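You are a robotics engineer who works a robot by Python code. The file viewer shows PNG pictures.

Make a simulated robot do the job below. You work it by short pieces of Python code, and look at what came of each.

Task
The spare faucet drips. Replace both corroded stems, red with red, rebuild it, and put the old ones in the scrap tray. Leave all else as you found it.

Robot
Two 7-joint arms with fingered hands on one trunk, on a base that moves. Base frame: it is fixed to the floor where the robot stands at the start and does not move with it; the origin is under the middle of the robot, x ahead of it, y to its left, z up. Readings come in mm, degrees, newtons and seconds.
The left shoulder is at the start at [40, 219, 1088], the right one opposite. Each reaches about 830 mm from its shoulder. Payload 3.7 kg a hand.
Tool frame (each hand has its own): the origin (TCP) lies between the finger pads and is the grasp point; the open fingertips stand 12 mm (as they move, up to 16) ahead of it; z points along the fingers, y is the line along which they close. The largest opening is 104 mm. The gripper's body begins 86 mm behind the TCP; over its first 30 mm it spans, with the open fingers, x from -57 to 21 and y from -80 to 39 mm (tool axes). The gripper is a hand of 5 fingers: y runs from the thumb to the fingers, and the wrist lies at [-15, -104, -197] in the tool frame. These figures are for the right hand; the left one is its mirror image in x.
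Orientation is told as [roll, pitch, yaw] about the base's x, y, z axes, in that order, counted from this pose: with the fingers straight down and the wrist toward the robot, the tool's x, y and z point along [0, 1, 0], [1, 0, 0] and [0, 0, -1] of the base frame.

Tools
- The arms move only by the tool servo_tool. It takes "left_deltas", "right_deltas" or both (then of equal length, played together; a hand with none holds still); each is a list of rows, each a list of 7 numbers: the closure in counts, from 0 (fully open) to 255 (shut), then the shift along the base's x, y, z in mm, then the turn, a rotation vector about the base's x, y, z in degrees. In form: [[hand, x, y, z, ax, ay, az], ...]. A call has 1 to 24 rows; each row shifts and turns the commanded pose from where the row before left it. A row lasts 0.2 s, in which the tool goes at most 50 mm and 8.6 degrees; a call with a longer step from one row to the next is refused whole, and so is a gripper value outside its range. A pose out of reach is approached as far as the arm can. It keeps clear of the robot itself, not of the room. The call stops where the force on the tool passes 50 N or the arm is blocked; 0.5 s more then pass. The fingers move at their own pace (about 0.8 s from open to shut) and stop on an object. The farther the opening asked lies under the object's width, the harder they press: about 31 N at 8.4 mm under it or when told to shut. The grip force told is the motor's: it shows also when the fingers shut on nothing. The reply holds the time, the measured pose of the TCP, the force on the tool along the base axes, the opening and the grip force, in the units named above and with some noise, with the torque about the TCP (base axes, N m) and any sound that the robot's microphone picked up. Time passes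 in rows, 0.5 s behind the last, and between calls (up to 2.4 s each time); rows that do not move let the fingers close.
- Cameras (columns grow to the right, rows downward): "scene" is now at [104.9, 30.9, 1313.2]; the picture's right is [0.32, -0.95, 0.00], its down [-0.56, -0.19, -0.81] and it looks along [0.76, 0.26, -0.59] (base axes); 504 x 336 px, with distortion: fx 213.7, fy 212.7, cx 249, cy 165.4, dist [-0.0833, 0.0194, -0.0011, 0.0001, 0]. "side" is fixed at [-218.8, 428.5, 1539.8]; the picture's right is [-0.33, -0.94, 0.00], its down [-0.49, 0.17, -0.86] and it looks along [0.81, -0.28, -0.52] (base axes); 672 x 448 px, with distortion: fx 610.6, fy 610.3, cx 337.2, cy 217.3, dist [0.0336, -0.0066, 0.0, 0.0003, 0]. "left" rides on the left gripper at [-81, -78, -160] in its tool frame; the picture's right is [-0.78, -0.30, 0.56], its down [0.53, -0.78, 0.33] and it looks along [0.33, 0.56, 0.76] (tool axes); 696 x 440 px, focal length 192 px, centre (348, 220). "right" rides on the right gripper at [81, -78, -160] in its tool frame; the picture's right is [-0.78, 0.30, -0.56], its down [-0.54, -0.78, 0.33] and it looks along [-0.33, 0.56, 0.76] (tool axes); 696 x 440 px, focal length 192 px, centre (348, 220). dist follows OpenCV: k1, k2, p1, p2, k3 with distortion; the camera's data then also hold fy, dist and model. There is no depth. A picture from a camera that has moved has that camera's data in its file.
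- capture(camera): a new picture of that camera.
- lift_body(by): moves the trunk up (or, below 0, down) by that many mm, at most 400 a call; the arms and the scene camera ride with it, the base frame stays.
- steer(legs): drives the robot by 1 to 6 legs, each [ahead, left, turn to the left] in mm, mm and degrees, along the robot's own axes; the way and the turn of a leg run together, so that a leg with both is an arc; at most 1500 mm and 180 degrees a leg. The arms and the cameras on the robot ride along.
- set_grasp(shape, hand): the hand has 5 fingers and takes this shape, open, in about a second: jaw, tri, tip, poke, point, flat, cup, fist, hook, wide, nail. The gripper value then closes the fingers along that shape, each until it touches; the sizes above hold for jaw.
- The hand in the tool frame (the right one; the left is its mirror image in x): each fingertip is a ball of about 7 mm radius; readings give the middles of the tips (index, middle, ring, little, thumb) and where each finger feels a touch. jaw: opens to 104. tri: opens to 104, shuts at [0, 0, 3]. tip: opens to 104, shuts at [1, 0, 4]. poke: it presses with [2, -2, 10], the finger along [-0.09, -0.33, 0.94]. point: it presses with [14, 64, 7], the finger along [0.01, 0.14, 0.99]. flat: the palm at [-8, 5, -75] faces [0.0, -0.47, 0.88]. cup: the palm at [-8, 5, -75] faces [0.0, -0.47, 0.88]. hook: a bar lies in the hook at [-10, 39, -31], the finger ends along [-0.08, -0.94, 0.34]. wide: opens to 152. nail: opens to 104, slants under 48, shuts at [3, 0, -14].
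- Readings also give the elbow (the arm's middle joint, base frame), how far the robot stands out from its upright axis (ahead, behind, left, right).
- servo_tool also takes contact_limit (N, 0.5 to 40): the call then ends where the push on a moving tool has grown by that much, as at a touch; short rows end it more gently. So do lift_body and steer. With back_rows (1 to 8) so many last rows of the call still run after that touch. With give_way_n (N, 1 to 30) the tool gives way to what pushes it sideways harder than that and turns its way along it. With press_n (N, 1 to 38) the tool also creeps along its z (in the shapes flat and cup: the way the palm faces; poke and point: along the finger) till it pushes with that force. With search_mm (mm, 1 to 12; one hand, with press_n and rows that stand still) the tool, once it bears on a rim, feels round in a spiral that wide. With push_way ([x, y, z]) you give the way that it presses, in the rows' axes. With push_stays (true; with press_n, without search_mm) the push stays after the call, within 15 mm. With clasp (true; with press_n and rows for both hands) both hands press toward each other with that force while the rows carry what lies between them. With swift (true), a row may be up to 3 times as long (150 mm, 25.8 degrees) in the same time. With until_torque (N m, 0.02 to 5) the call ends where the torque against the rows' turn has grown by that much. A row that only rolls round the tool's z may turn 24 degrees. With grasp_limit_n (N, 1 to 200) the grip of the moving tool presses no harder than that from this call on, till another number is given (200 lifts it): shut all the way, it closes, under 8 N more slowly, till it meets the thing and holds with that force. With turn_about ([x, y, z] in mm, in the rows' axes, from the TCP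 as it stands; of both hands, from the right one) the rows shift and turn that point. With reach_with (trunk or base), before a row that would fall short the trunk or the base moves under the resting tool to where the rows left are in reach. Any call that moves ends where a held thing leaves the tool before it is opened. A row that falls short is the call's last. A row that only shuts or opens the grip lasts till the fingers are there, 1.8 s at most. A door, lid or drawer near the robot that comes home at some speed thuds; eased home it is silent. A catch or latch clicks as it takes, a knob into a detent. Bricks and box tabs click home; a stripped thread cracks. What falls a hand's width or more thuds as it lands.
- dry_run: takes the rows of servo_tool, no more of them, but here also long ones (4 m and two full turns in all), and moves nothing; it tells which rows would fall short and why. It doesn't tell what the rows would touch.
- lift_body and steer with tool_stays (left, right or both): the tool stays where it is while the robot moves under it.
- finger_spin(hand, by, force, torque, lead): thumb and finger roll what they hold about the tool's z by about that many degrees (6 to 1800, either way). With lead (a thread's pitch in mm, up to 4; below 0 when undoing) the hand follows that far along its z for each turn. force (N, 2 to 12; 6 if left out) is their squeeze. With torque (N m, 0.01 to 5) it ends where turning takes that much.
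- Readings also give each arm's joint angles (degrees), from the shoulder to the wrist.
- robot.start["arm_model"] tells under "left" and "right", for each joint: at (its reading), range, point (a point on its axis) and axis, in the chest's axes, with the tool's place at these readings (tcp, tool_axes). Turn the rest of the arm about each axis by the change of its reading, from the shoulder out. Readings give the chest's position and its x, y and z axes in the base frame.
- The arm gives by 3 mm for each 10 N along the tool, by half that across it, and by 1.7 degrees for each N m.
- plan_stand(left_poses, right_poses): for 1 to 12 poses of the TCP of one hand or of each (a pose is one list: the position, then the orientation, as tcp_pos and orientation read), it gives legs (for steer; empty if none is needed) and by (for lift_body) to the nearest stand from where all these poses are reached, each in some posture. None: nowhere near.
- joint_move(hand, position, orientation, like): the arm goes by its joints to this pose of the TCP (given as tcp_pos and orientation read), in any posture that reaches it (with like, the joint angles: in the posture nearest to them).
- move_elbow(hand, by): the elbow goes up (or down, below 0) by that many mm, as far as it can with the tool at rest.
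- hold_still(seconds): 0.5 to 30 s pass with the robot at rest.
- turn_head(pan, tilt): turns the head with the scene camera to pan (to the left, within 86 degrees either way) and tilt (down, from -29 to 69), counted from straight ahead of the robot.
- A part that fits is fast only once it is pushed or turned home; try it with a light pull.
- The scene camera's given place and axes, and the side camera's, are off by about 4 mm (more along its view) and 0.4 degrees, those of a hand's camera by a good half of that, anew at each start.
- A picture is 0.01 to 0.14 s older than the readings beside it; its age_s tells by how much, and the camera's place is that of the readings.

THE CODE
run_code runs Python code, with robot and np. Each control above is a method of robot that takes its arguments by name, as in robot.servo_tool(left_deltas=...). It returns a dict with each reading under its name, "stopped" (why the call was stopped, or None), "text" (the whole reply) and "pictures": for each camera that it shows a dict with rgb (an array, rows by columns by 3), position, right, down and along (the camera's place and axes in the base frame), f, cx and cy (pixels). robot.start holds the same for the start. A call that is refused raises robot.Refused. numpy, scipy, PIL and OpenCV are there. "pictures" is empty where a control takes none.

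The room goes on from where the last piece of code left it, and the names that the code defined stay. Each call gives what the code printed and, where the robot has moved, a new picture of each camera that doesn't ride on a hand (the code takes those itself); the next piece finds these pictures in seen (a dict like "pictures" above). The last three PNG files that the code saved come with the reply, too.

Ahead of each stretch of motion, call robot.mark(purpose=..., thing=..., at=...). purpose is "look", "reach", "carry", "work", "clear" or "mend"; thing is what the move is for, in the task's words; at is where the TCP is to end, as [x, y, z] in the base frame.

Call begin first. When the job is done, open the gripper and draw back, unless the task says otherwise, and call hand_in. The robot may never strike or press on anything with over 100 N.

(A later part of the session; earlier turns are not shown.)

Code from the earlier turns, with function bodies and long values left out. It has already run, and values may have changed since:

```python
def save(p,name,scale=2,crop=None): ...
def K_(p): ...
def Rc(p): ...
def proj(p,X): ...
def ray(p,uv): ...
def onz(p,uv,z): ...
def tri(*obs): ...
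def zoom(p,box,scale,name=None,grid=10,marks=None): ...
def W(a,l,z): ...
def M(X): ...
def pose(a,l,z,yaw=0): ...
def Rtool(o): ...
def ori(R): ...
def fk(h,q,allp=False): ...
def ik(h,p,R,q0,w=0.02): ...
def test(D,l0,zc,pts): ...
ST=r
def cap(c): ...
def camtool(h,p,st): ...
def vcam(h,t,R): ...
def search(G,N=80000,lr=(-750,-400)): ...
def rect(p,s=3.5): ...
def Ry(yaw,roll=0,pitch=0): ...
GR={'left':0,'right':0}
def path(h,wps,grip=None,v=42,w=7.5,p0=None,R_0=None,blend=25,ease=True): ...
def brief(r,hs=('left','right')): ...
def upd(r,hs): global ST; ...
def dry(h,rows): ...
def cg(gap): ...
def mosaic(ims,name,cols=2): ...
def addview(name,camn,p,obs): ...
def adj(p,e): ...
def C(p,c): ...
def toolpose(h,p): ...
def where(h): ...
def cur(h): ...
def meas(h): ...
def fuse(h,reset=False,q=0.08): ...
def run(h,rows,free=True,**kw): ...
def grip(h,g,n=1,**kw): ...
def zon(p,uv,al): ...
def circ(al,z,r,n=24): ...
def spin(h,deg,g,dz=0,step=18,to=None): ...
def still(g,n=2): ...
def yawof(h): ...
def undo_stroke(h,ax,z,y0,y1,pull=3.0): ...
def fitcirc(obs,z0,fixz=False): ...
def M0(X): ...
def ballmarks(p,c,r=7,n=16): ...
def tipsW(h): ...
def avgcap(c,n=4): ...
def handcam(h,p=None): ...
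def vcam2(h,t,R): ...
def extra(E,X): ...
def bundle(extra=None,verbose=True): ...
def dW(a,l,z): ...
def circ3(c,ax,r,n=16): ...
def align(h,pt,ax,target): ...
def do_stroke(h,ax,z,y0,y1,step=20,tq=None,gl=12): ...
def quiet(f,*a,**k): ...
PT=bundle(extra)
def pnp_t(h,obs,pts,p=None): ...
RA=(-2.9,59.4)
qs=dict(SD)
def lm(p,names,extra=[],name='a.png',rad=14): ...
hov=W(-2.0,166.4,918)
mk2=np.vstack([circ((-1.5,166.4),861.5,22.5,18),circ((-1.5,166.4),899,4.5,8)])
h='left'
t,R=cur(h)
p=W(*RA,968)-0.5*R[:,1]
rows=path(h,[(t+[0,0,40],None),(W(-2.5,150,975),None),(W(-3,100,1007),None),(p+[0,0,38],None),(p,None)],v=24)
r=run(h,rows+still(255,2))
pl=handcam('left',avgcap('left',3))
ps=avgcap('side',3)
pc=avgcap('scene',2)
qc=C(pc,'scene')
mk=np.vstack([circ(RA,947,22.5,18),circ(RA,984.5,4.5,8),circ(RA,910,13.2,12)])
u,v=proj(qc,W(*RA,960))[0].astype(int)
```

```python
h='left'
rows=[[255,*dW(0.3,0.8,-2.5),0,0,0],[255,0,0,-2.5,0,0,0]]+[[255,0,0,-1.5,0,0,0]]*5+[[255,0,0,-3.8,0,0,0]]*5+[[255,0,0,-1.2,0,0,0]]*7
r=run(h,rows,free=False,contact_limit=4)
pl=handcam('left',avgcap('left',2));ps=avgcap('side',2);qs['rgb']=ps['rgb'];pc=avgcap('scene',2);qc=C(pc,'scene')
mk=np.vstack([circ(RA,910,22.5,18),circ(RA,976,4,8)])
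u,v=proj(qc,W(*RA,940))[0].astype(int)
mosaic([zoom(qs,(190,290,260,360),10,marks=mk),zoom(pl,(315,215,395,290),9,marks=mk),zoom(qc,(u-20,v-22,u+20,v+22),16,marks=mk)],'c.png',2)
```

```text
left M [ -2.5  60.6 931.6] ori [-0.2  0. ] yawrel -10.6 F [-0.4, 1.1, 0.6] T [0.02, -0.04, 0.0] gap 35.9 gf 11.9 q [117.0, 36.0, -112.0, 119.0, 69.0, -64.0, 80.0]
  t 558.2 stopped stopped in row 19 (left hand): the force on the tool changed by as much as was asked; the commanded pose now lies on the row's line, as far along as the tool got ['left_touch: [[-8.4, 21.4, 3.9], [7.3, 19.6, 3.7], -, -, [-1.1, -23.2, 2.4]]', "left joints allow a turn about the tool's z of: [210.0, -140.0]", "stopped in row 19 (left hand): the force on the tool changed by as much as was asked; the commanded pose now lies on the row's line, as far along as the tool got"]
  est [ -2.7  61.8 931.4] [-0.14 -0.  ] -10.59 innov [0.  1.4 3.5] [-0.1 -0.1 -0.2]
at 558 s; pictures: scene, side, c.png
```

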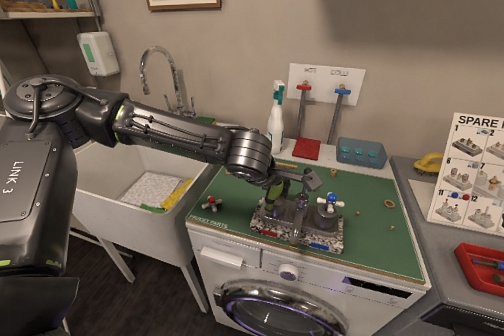

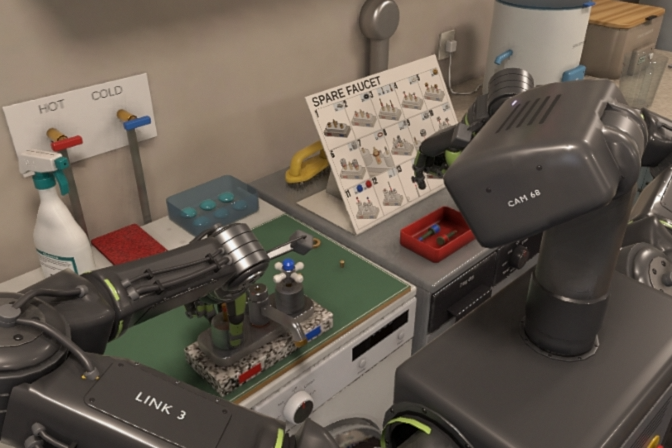

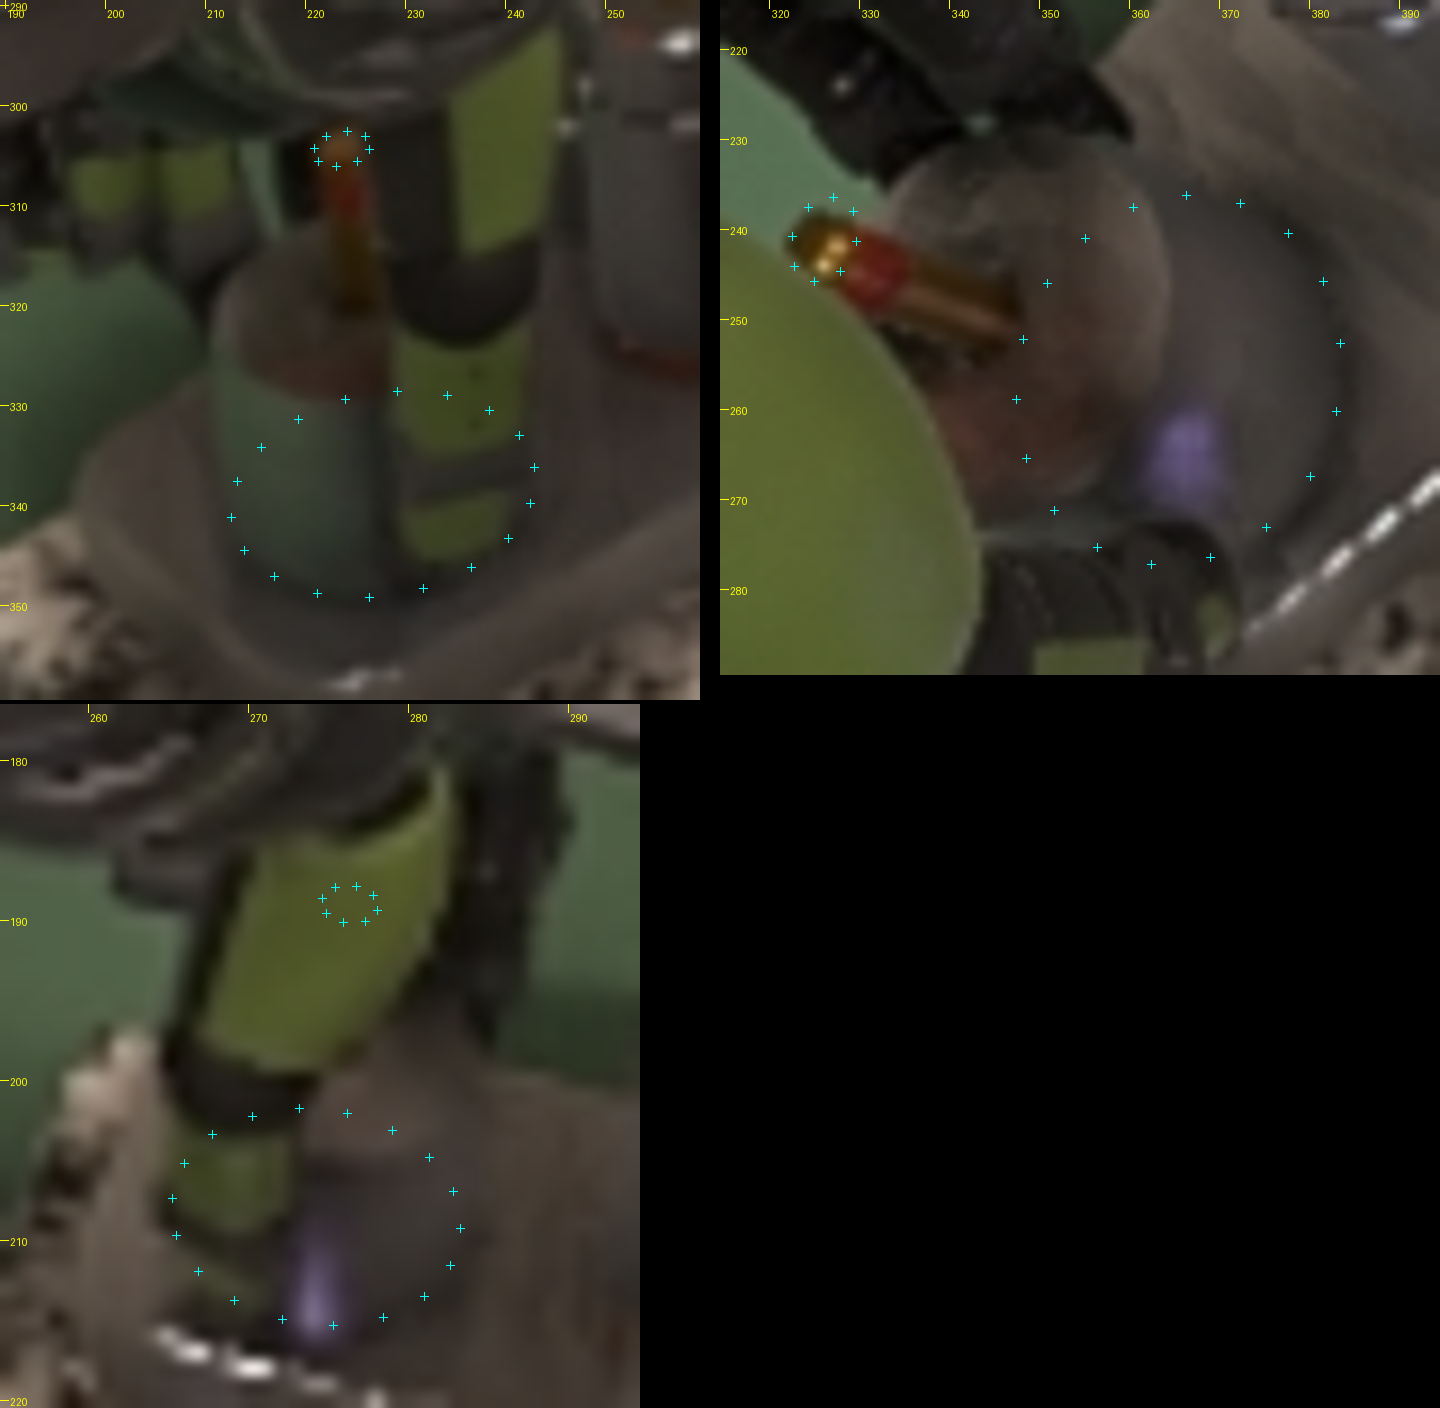

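```python
h='left';t,R=cur(h)
robot.mark(purpose='clear',thing='red side bell cover',at=(t+[0,0,65]).round(0).tolist())
r=run(h,[[cg(48),*dW(0,-0.8,0),0,0,0],[cg(56),0,0,0,0,0,0]],free=False);t,R=cur(h)
hov=W(-8.2,236,925)
robot.mark(purpose='reach',thing='red handle',at=W(-8.2,236,877).round(0).tolist())
rows=path(h,[(t+[0,0,62],None),(W(-4,100,998),Ry(-8)),(W(-8,220,955),Ry(0)),(hov,None)],grip=cg(58),v=30)
r=run(h,rows)
r=robot.set_grasp(shape='tip',hand='left');upd(r,['left']);GR['left']=0;fuse(h)
pl=handcam('left',avgcap('left',3));ps=avgcap('side',3);qs['rgb']=ps['rgb'];pc=avgcap('scene',2);qc=C(pc,'scene')
mk=W(-8,236,890)[None]
u,v=proj(qc,W(-8,236,880))[0].astype(int)
mosaic([zoom(qs,(90,385,160,448),10,marks=mk),zoom(pl,(335,220,415,295),9,marks=mk),zoom(qc,(u-20,v-20,u+20,v+20),16,marks=mk),zoom(qs,(190,290,260,360),9,marks=circ(RA,910,22.5,18))],'c.png',2)
```

```text
left M [ -2.5  60.5 931.2] ori [-0.2  0.1] yawrel -10.6 F [-0.4, 0.2, -0.8] T [0.01, -0.01, -0.01] gap 54.9 gf 0.0 q [117.0, 36.0, -112.0, 119.0, 69.0, -64.0, 80.0]
  t 559.6 stopped None ["left joints allow a turn about the tool's z of: [210.0, -140.0]"]
  cmd [ -2.7  61.  931.4] meas [ -2.8  61.6 931.1]
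left M [ -8.6 233.9 926.3] ori [-0.1  0.3] yawrel 0.0 F [-0.6, -0.1, -0.8] T [0.0, 0.02, -0.02] gap 57.8 gf 0.1 q [120.0, 65.0, -117.0, 124.0, 67.0, -65.0, 65.0]
  t 562.7 stopped None ["left joints allow a turn about the tool's z of: [210.0, -120.0]"]
  est [ -8.3 235.1 925. ] [-0.04  0.14] -0.01 innov [-0.1 -1.6 -0.1] [-0.2  0.2 -0. ]
left M [ -8.7 233.9 926.3] ori [-0.1  0.3] yawrel 0.0 F [0.1, 0.4, 0.4] T [0.01, 0.0, 0.02] gap 98.8 gf 0.0 q [120.0, 65.0, -117.0, 124.0, 67.0, -65.0, 65.0]
  t 563.6 stopped None []
  est [ -8.3 234.8 924.9] [-0.05  0.19] -0.0 innov [-0.2 -0.7 -0. ] [-0.1  0.1  0. ]
at 564 s; pictures: scene, side, c.png
```

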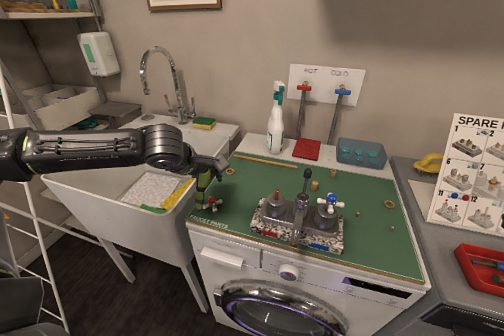

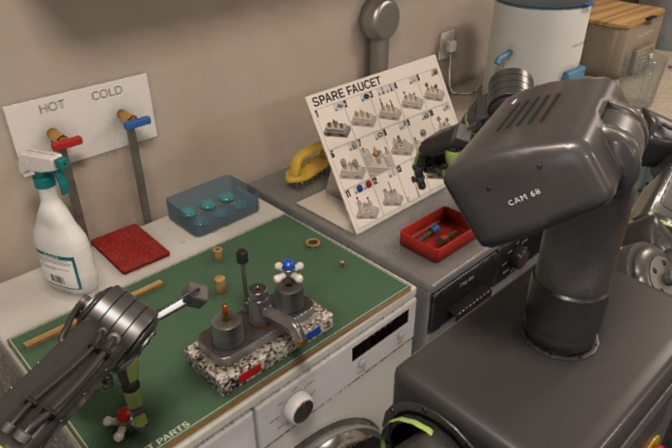

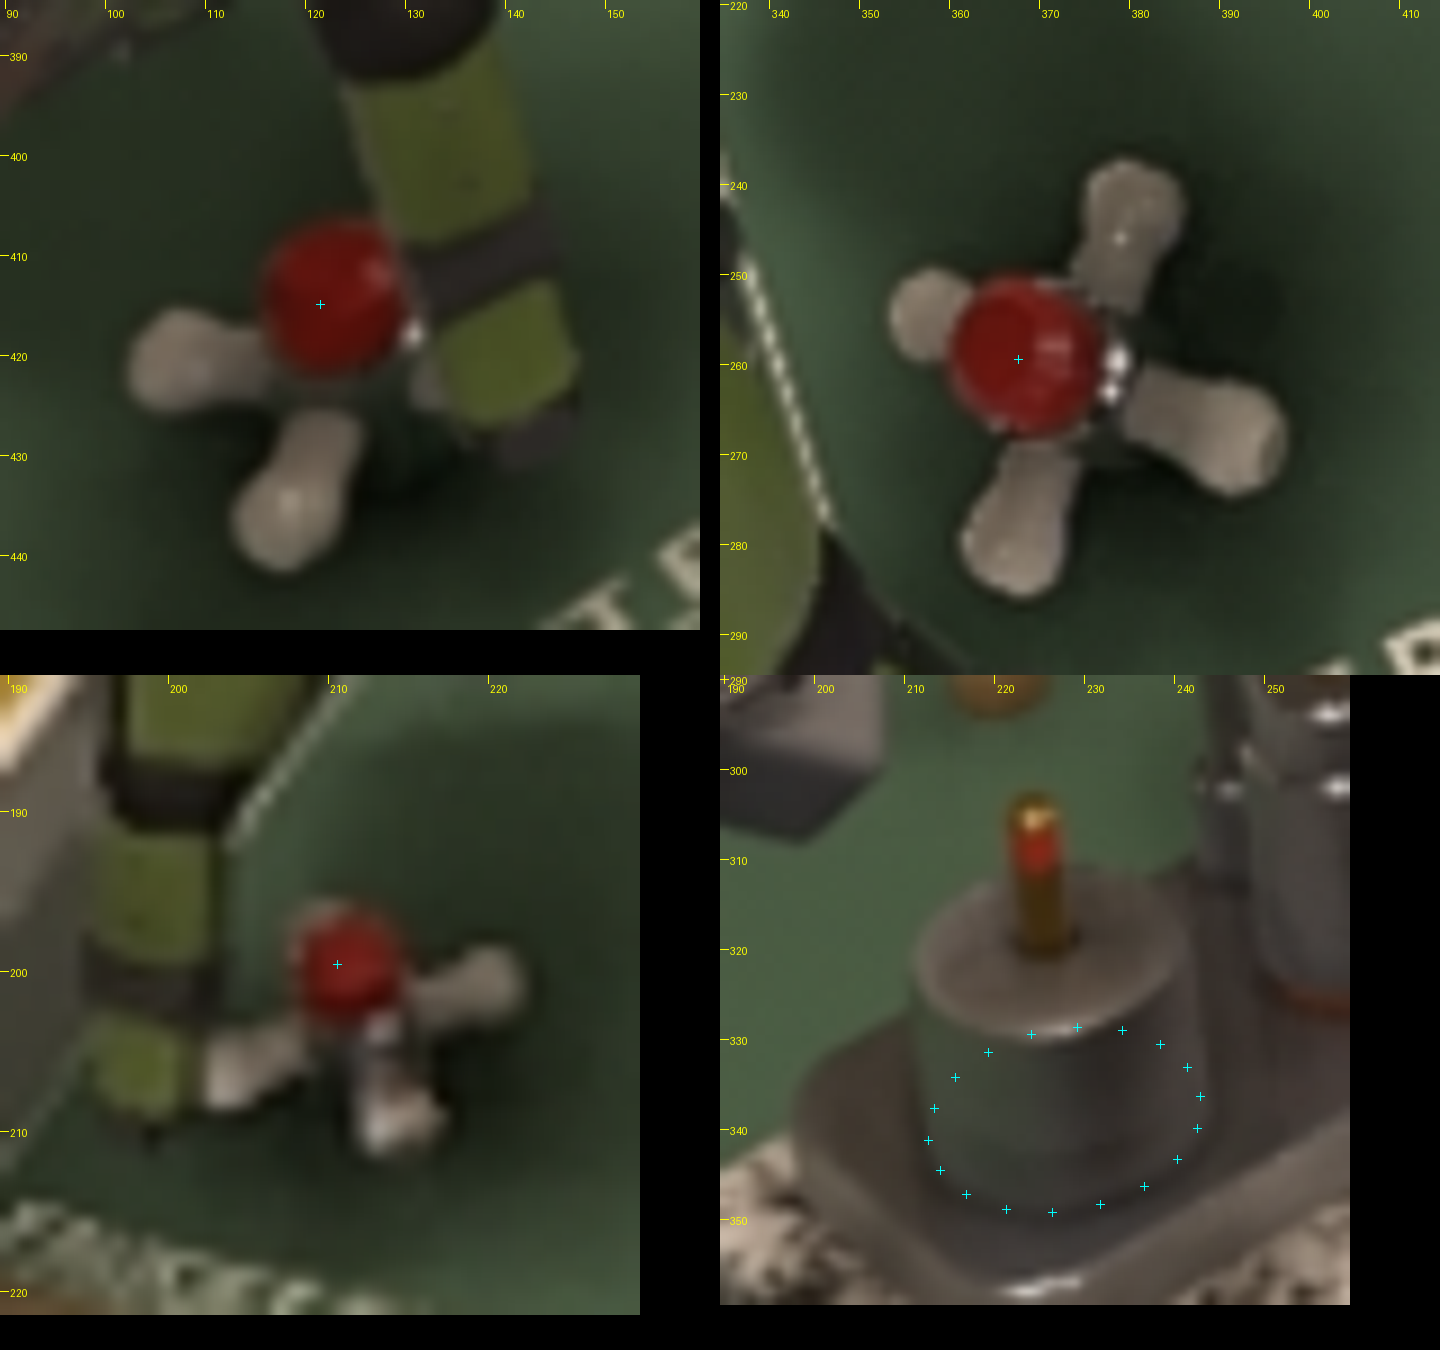

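```python
B=[(380.4,242.8),(391.2,268),(367.2,279.8),(358.4,254.5)]
Q=np.array([M(onz(pl,b,875)) for b in B]);print(Q,Q.mean(0))
for i in (0,1):
    d=Q[i]-Q[i+2];print(np.degrees(np.arctan2(d[1],d[0])))
print(M(onz(pl,(368.3,259),890)))
print(M(tri((qs,(122.8,414)),(pl,(368.3,259)),(qc,(211.3,199.5)))[0]))
print(M(tri((qs,(118.2,436)),(pl,(367.2,279.8)))[0]),M(tri((qs,(107.3,420.4)),(pl,(358.4,254.5)))[0]))
for k in ['rc','rL','rN','rR','rF']: print(k,M(PT[k]))
```

```text
[[  8.6 218.1 875. ]
 [-24.9 219.1 875. ]
 [-24.  252.5 875. ]
 [ 10.2 251.6 875. ]] [ -7.525 235.325 875.   ]
-46.538919424386464
-137.20259816176582
[ -7.9 235.1 890. ]
[ -8.1 234.3 890.8]
[-24.5 251.7 876.3] [  9.1 250.6 876.9]
rc [ -3.   59.7 988.1]
rL [ -2.8  83.9 973.3]
rN [-26.2  59.6 972.8]
rR [ -2.3  36.  972.4]
rF [ 21.6  59.7 972.9]
at 564 s; pictures: none, as the robot has not moved
```

```python
h='left'
tgt=W(-7.4,235.4,877)
rows=path(h,[(tgt+[0,0,20],Ry(-2)),(tgt,None)],grip=cg(42),v=12)
r=run(h,rows+still(cg(42),1),free=False,contact_limit=4)
pl=handcam('left',avgcap('left',2))
T=tipsW(h);print([M(x) for x in T[[0,4]]])
zoom(pl,(310,215,390,295),9,'c.png',marks=np.vstack([T[[0,4]],[W(*q) for q in Q],W(-7.9,235.1,890)[None]]))
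```

```text
left M [ -7.4 235.1 876.7] ori [0.2 0.1] yawrel -1.8 F [0.1, -0.1, 0.1] T [0.01, 0.02, -0.01] gap 42.1 gf 0.0 q [115.0, 65.0, -122.0, 124.0, 59.0, -59.0, 68.0]
  t 566.1 stopped None ["left joints allow a turn about the tool's z of: [210.0, -120.0]"]
  cmd [ -7.4 235.4 877. ] meas [ -7.3 235.5 876.2]
[array([ 20.6, 234.2, 873. ]), array([-36. , 236.3, 873.8])]
at 566 s; pictures: scene, side, c.png
```

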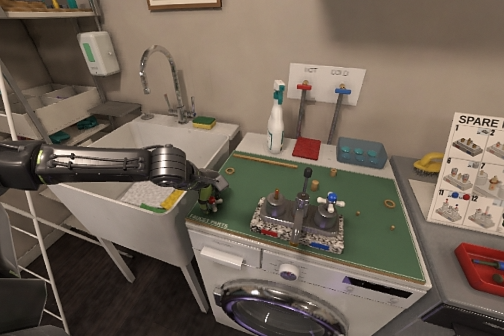

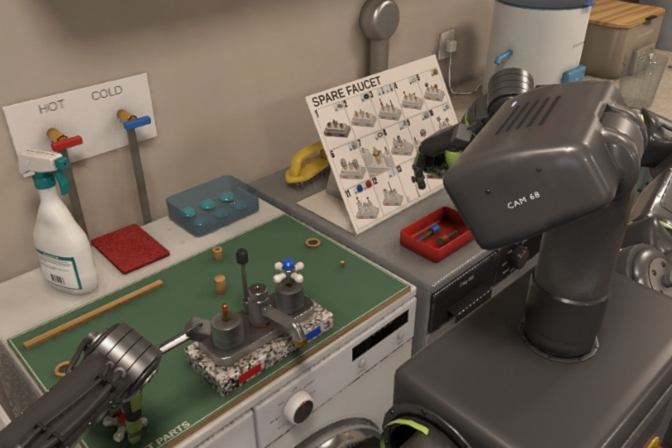

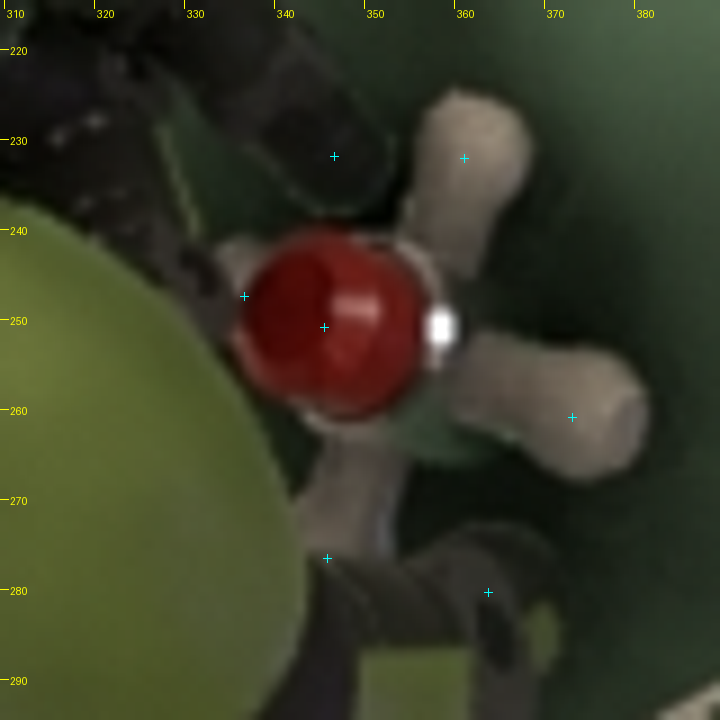

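```python
h='left'
r=grip(h,255,2,grasp_limit_n=10)
t,R=cur(h)
hov=W(RA[0],RA[1],999)
robot.mark(purpose='carry',thing='red handle',at=W(*RA,975).round(0).tolist())
assert 14<ST['left_finger_gap']<26
rows=path(h,[(t+[0,0,12],None)],v=6,ease=False)
rows+=path(h,[(t+[0,0,70],Ry(-10)),(W(-5,165,1000),Ry(-28)),(W(-3,88,1006),Ry(-42)),(hov,Ry(-45))],v=32,p0=t+[0,0,12],R_0=R)
r=run(h,rows+still(255,2))
pl=handcam('left',avgcap('left',3));ps=avgcap('side',3);qs['rgb']=ps['rgb'];pc=avgcap('scene',3);qc=C(pc,'scene')
mk=np.vstack([circ(RA,976,4,8)]+[(PT[k]+[0,0,25])[None] for k in ['rc','rL','rN','rR','rF']])
u,v=proj(qc,W(*RA,990))[0].astype(int)
mosaic([zoom(qs,(190,260,260,330),10,marks=mk),zoom(pl,(315,215,395,295),9,marks=mk),zoom(qc,(u-20,v-20,u+20,v+20),17,marks=mk)],'c.png',2)
lm(pl,['nut','knob','bc','pb','ph','s1','s2'],name='b.png')
```

```text
left M [ -7.3 235.3 876.7] ori [0.2 0.1] yawrel -1.8 F [0.2, 0.4, -0.1] T [-0.01, 0.02, -0.02] gap 17.7 gf 10.5 q [115.0, 65.0, -122.0, 124.0, 59.0, -59.0, 68.0]
  t 568.2 stopped None ['left_mean force: [-0.16, -0.13, 0.04]', 'left_touch: [[-1.6, 11.4, 2.5], -, -, -, [0.3, -11.7, 2.5]]', 'right_mean force: [0.25, -0.11, 0.0]', "left joints allow a turn about the tool's z of: [210.0, -120.0]"]
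  cmd [ -7.4 235.4 877. ] meas [ -7.2 235.7 876.1]
left M [ -3.6  58.8 997.7] ori [ 0.  -0.3] yawrel -44.7 F [0.5, -0.6, -0.4] T [0.02, 0.02, -0.02] gap 16.0 gf 4.8 q [120.0, 43.0, -106.0, 110.0, 97.0, -52.0, 25.0]
  t 571.8 stopped None ['left_mean force: [0.24, 0.2, -0.46]', 'left_touch: [[-1.2, 11.0, 4.4], -, -, -, [-0.9, -11.3, 3.7]]', 'right_mean force: [-0.08, 0.06, 0.05]', "left joints allow a turn about the tool's z of: [170.0, -180.0]"]
  est [ -3.1  59.4 998.5] [ 0.01 -0.12] -44.89 innov [-0.6 -0.1 -1.3] [-0.1 -0.3  0.3]
nut 381.0 208.9
knob 338.7 190.3
bc 392.0 156.6
pb 334.9 199.8
ph 318.3 176.4
s1 412.2 112.4
s2 387.6 150.3
at 572 s; pictures: scene, side, c.png, b.png
```

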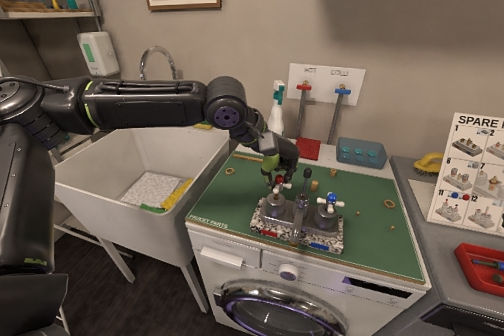

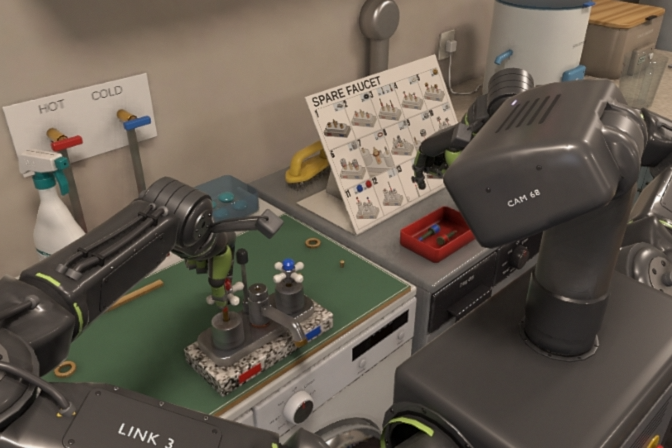

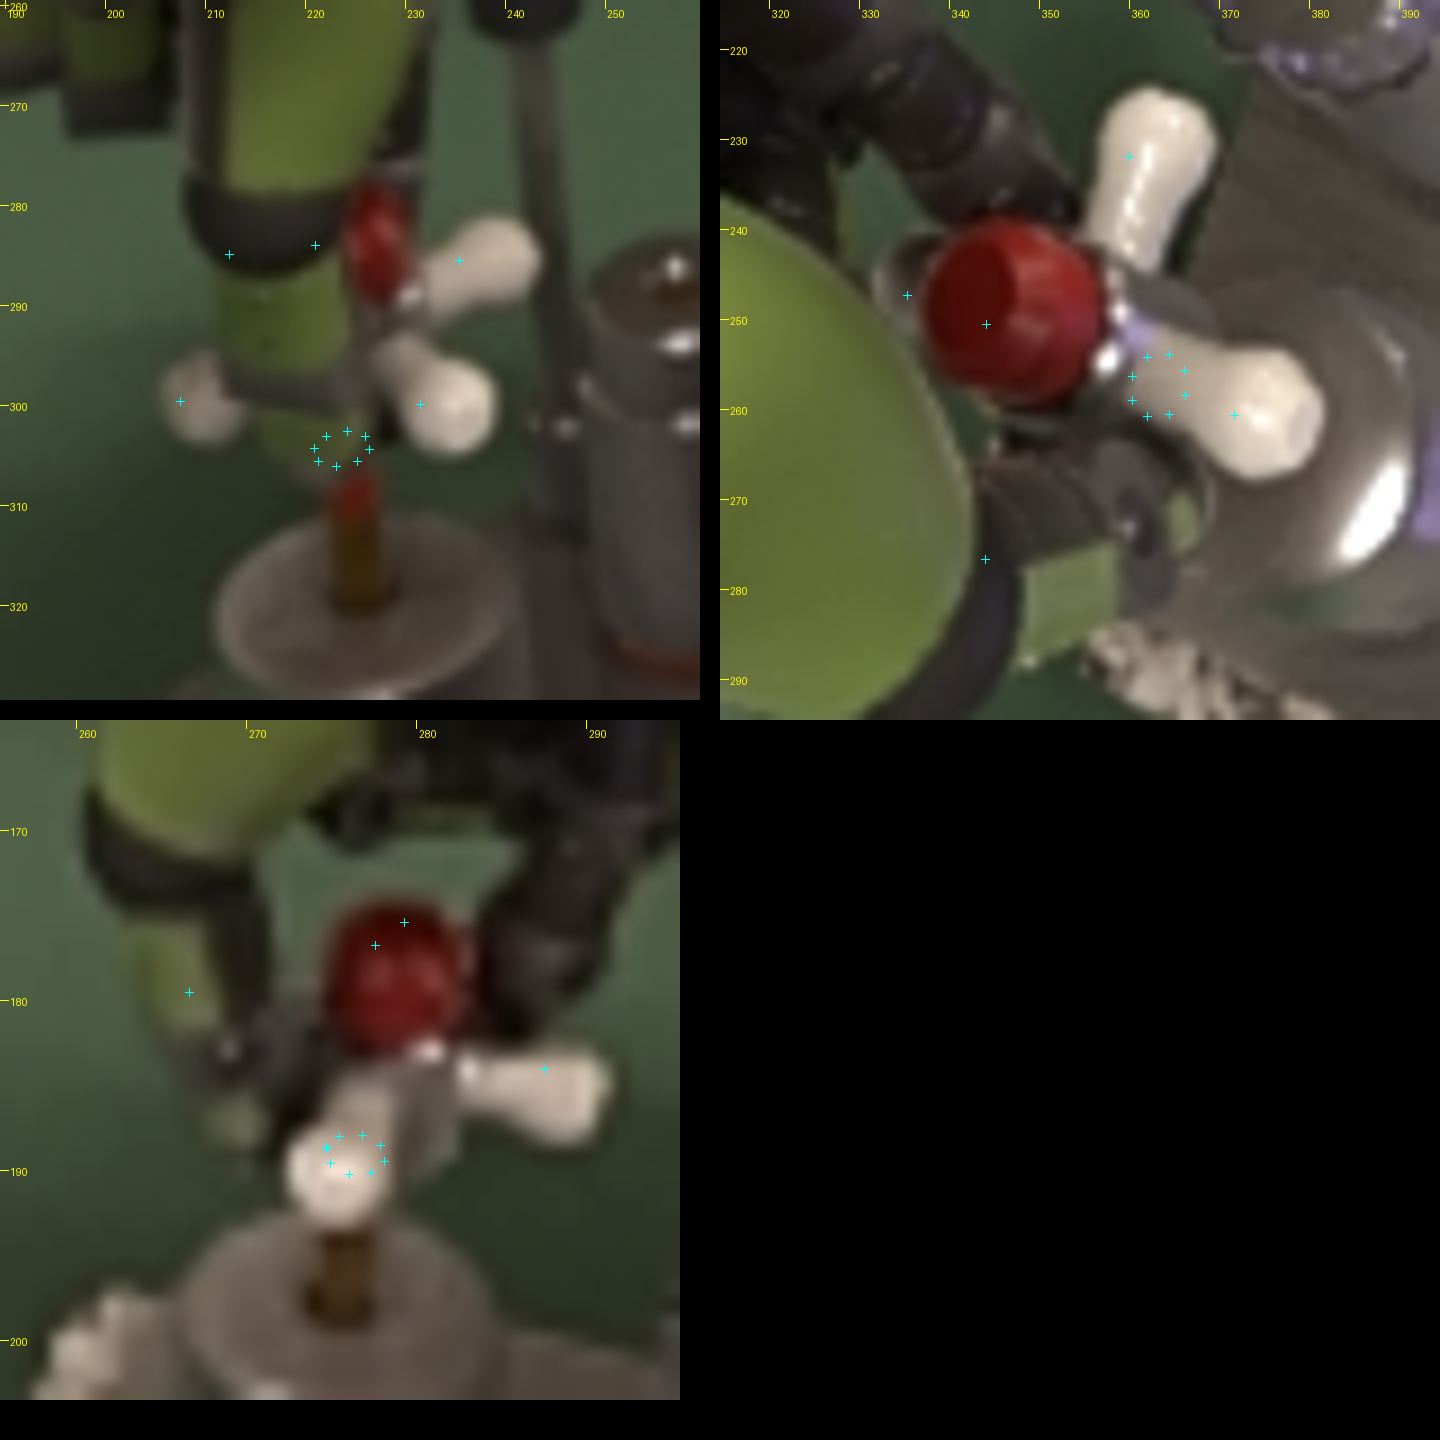

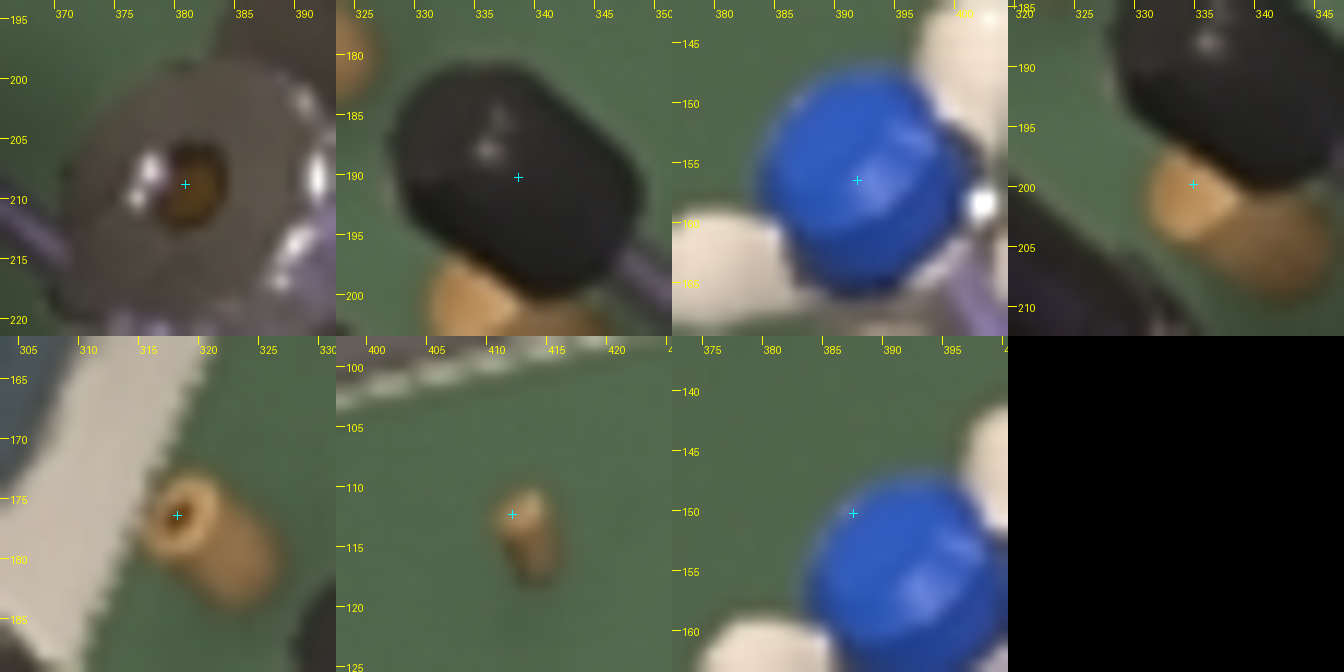

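```python
h='left'
x=pnp_t(h,[(380.7,208.9),(338.3,190.5),(318.5,176.4),(412.8,112.2),(392.1,156.5)],np.array([PT[k] for k in ['nut','knob','ph','s1','bc']]))
t,R=cur(h);q=C(vcam2(h,t+x,R),h)
P={}
P['R'],res=tri((qs,(239,285.3)),(q,(363,230.6)));print('R',M(P['R']),res)
P['N'],res=tri((qs,(234.4,299.9)),(q,(374.6,260.3)));print('N',M(P['N']),res)
P['c'],res=tri((qs,(224.6,283.8)),(q,(347,249)));print('c',M(P['c']),res)
print('R3',M(tri((qs,(239,285.3)),(q,(363,230.6)),(qc,(288.2,184.7)))[0]))
print('N3',M(tri((qs,(234.4,299.9)),(q,(374.6,260.3)),(qc,(275.4,189.3)))[0]))
print('c3',M(tri((q,(347,249)),(qc,(278.7,177.7)))[0]))
print('L',M(onz(qs,(210,299.3),P['N'][2])))
print('stem',M(onz(qs,(224.3,304.5),976)))
```

```text
shift [ 0.23 -0.19 -0.38] res [ 0.3  0.   0.3 -0.1 -0.3  0.  -0.6  0.1 -0.1  0. ]
R [ -7.6  33.9 999.9] [[-0.3, -0.1], [0.5, -0.1]]
N [-30.3  58.  999.6] [[-0.3, -0.1], [0.4, -0.1]]
c [  -7.6   57.  1014.9] [[-0.3, -0.2], [0.5, -0.1]]
R3 [  -7.8   34.  1000.4]
N3 [-30.   57.8 999.5]
c3 [  -5.4   56.9 1012.9]
L [ -5.9  81.8 999.6]
stem [ -3.7  58.9 976. ]
at 572 s; pictures: none, as the robot has not moved
```

```python
h='left'
d=np.array(dW(2.0,1.0,-5.5))
rows=[[255,*(d/2).tolist(),0,0,0]]*2+[[255,0,0,-1.2,0,0,0]]*6+[[255,0,0,-2,0,0,0]]*4+[[255,0,0,-1.0,0,0,0]]*7
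r=run(h,rows,free=False,contact_limit=2.5)
pl=handcam('left',avgcap('left',2));ps=avgcap('side',2);qs['rgb']=ps['rgb'];pc=avgcap('scene',2);qc=C(pc,'scene')
mk=np.array([PT[k] for k in ['rc','rL','rN','rR','rF']])
u,v=proj(qc,W(*RA,975))[0].astype(int)
mosaic([zoom(qs,(190,275,260,345),10,marks=mk),zoom(pl,(315,215,395,295),9,marks=mk),zoom(qc,(u-20,v-20,u+20,v+20),17,marks=mk)],'c.png',2)
```

```text
left M [ -1.2  59.1 989.5] ori [ 0.  -0.2] yawrel -44.7 F [-0.9, 0.4, 0.7] T [0.02, 0.0, 0.04] gap 16.2 gf 5.2 q [119.0, 43.0, -107.0, 110.0, 96.0, -52.0, 25.0]
  t 573.7 stopped stopped in row 7 (left hand): the force on the tool changed by as much as was asked; the commanded pose now lies on the row's line, as far along as the tool got ['left_touch: [[-0.8, 9.9, 3.6], -, -, -, [-1.2, -11.6, 3.7]]', "left joints allow a turn about the tool's z of: [170.0, -180.0]", "stopped in row 7 (left hand): the force on the tool changed by as much as was asked; the commanded pose now lies on the row's line, as far along as the tool got"]
  est [ -1.1  60.3 989.8] [ 0.03 -0.25] -44.68 innov [-0. -0. 19.] [-0.  -0.1  0.2]
at 574 s; pictures: scene, side, c.png
```

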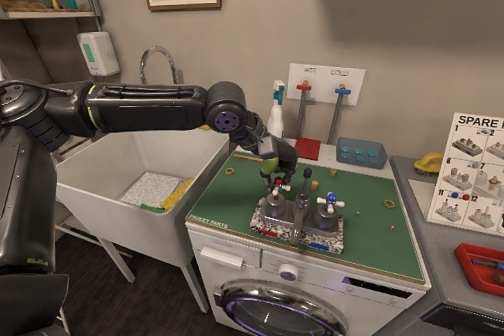

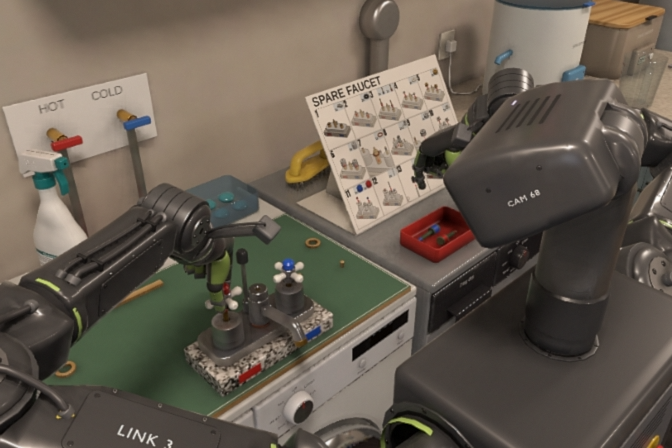

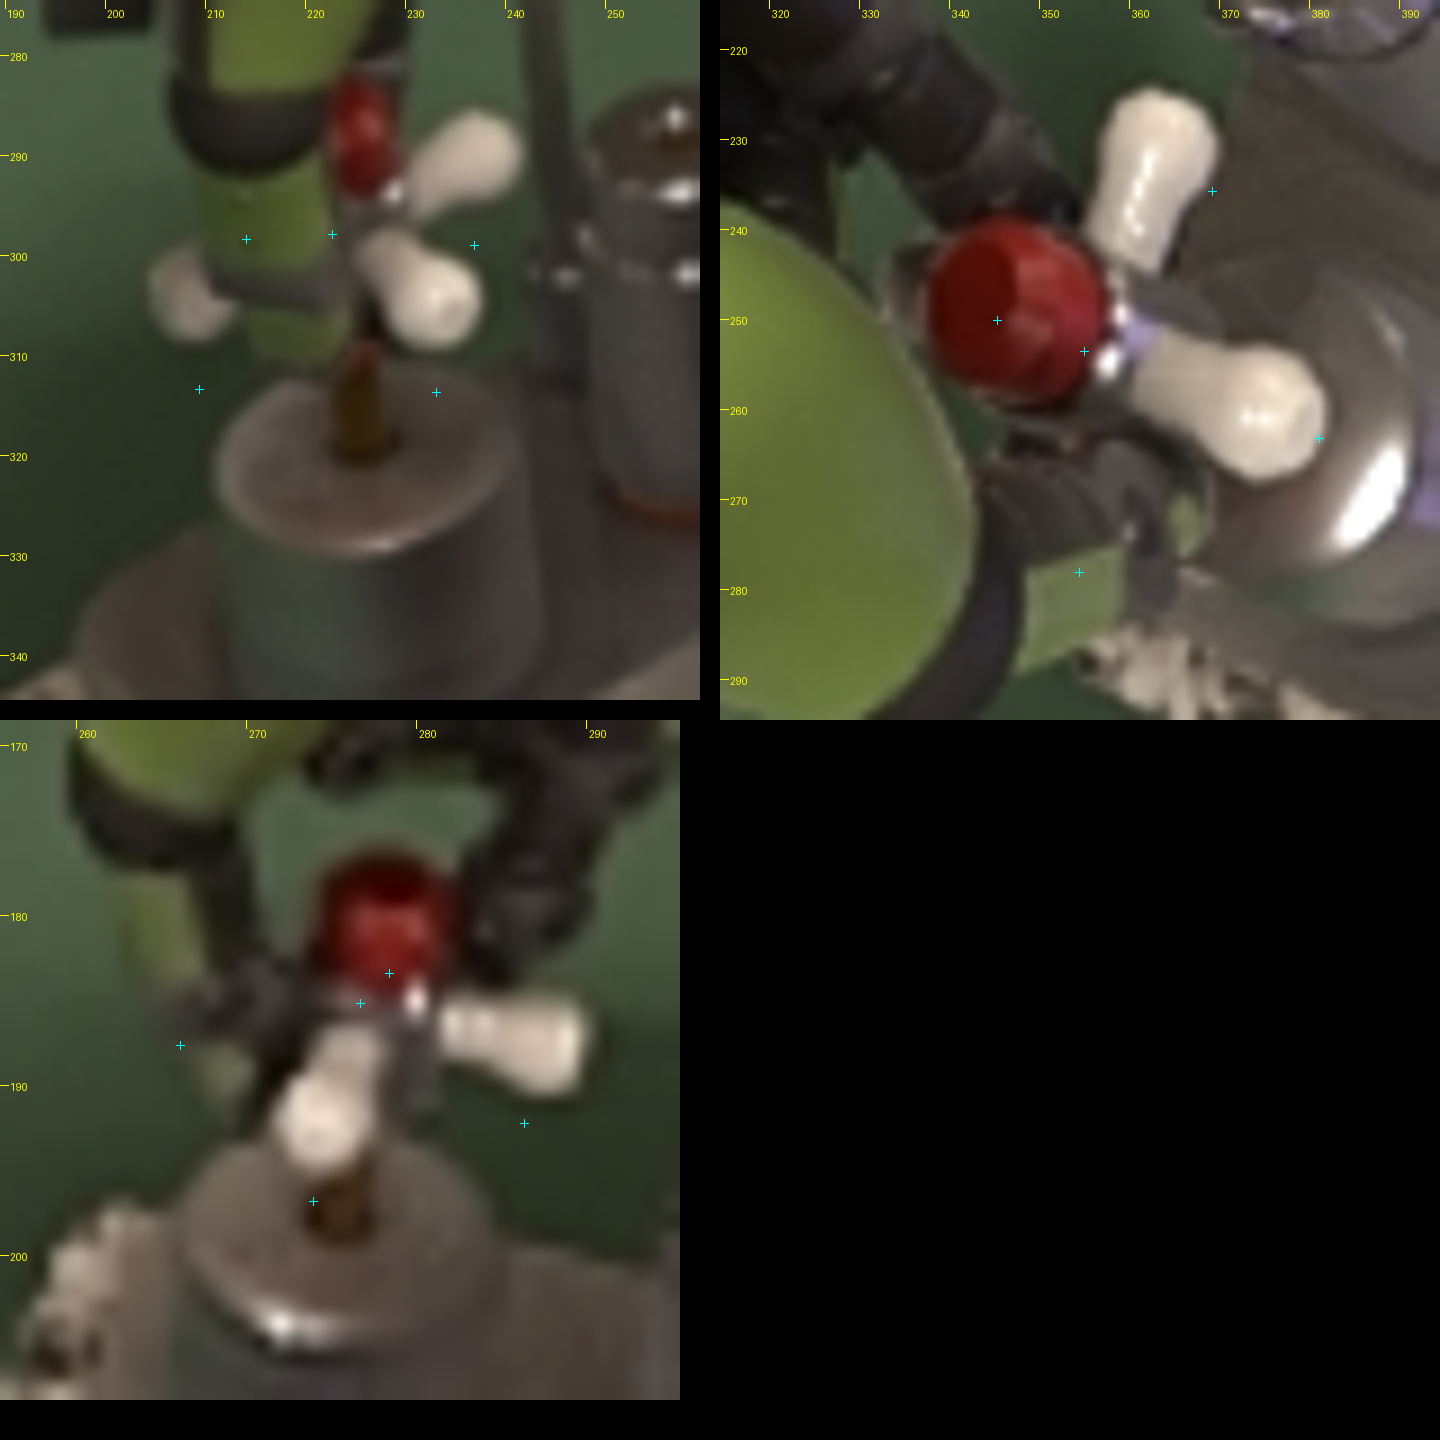

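```python
h='left'
lm(pl,['nut','knob','bc','ph','s1'],name='b.png')
obs={'R':((237.2,289.8),(363.2,230.6),(287.3,187.6)),'N':((232.9,304.5),(374.8,260.3),(274.5,192.0)),'c':((222.9,288.3),(347.3,249),(278.2,180.5))}
for k,(a,b,c) in obs.items():
    z=989 if k!='c' else 1004
    X,res=tri((qs,a),(pl,b))
    print(k,M(X),res,'side',M(onz(qs,a,z)),'hand',M(onz(pl,b,z)),'scene',M(onz(qc,c,z)))
print('L',M(onz(qs,(208.6,303.9),989)))
print('bell hole side',M(onz(qs,(225.4,318.5),948.5)),'scene',M(onz(qc,(275.5,197.7),948.5)))
```

```text
nut 379.7 205.5
knob 335.8 185.9
bc 391.3 151.3
ph 317.0 174.1
s1 412.7 108.4
R [ -4.5  35.1 990.3] [[0.1, 0.0], [-0.1, 0.0]] side [ -2.8  34.2 989. ] hand [ -3.7  34.8 989. ] scene [ -4.6  35.2 989. ]
N [-27.9  59.2 990.4] [[0.1, 0.0], [-0.1, 0.0]] side [-26.2  58.4 989. ] hand [-27.2  59.2 989. ] scene [-27.5  59.3 989. ]
c [  -4.7   58.4 1005.6] [[0.1, 0.1], [-0.3, 0.0]] side [  -2.6   57.3 1004. ] hand [  -3.8   58.2 1004. ] scene [  -4.5   57.3 1004. ]
L [ -1.3  82.4 989. ]
bell hole side [ -1.9  58.8 948.5] scene [ -3.6  59.3 948.5]
at 574 s; pictures: b.png
```

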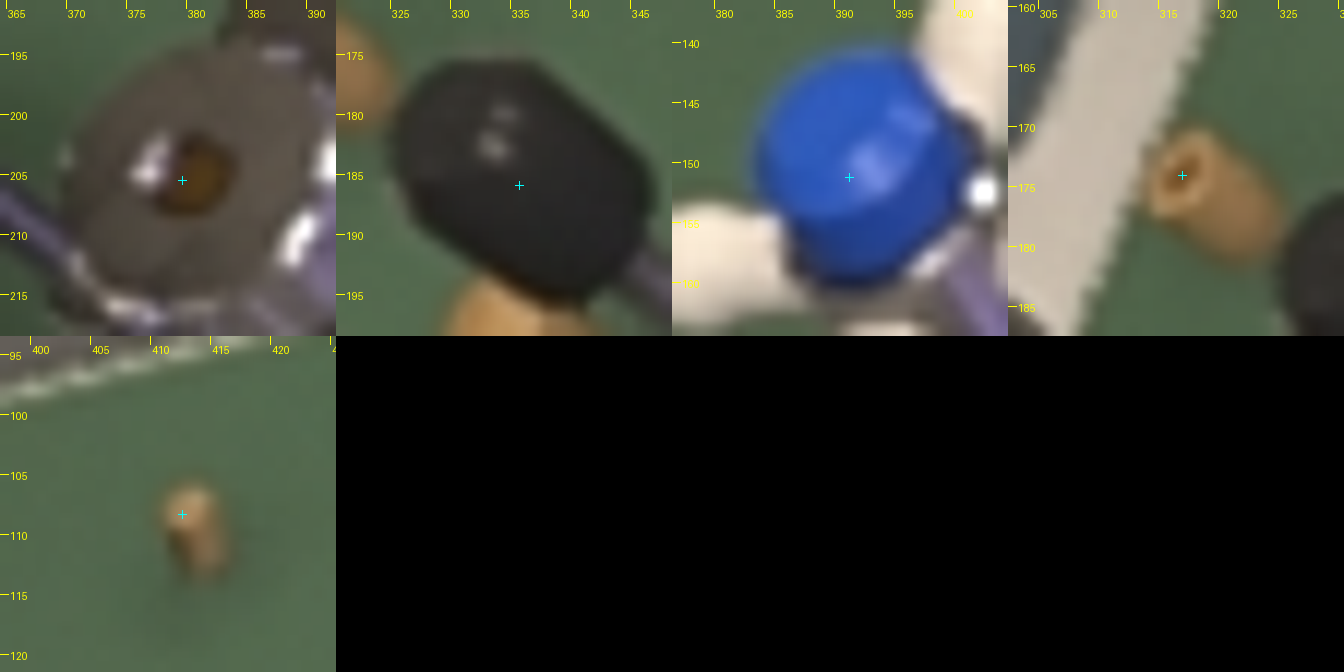

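```python
h='left'
rows=[[255,*dW(0.6,0.2,0.2),0,0,0]]+[[255,0,0,-1.0,0,0,0]]*4+[[255,0,0,-2,0,0,0]]*4+[[255,0,0,-1.0,0,0,0]]*7
r=run(h,rows,free=False,contact_limit=3)
pl=handcam('left',avgcap('left',2));ps=avgcap('side',2);qs['rgb']=ps['rgb'];pc=avgcap('scene',2);qc=C(pc,'scene')
mosaic([zoom(qs,(190,275,260,345),10,marks=mk),zoom(pl,(315,215,395,295),9,marks=mk),zoom(qc,(u-20,v-20,u+20,v+20),17,marks=mk)],'c.png',2)
```

```text
left M [-9.000e-01  6.100e+01  9.718e+02] ori [ 0.  -0.3] yawrel -44.7 F [0.1, -0.6, 1.9] T [-0.03, -0.01, 0.01] gap 18.6 gf 4.7 q [117.0, 43.0, -108.0, 111.0, 93.0, -50.0, 26.0]
  t 577.4 stopped None ['left_touch: [[-1.1, 9.9, 3.0], -, -, -, [-1.0, -12.2, 1.8]]', "left joints allow a turn about the tool's z of: [170.0, -180.0]"]
  cmd [-5.00e-01  6.05e+01  9.71e+02] meas [-8.000e-01  6.150e+01  9.721e+02]
at 577 s; pictures: scene, side, c.png
```

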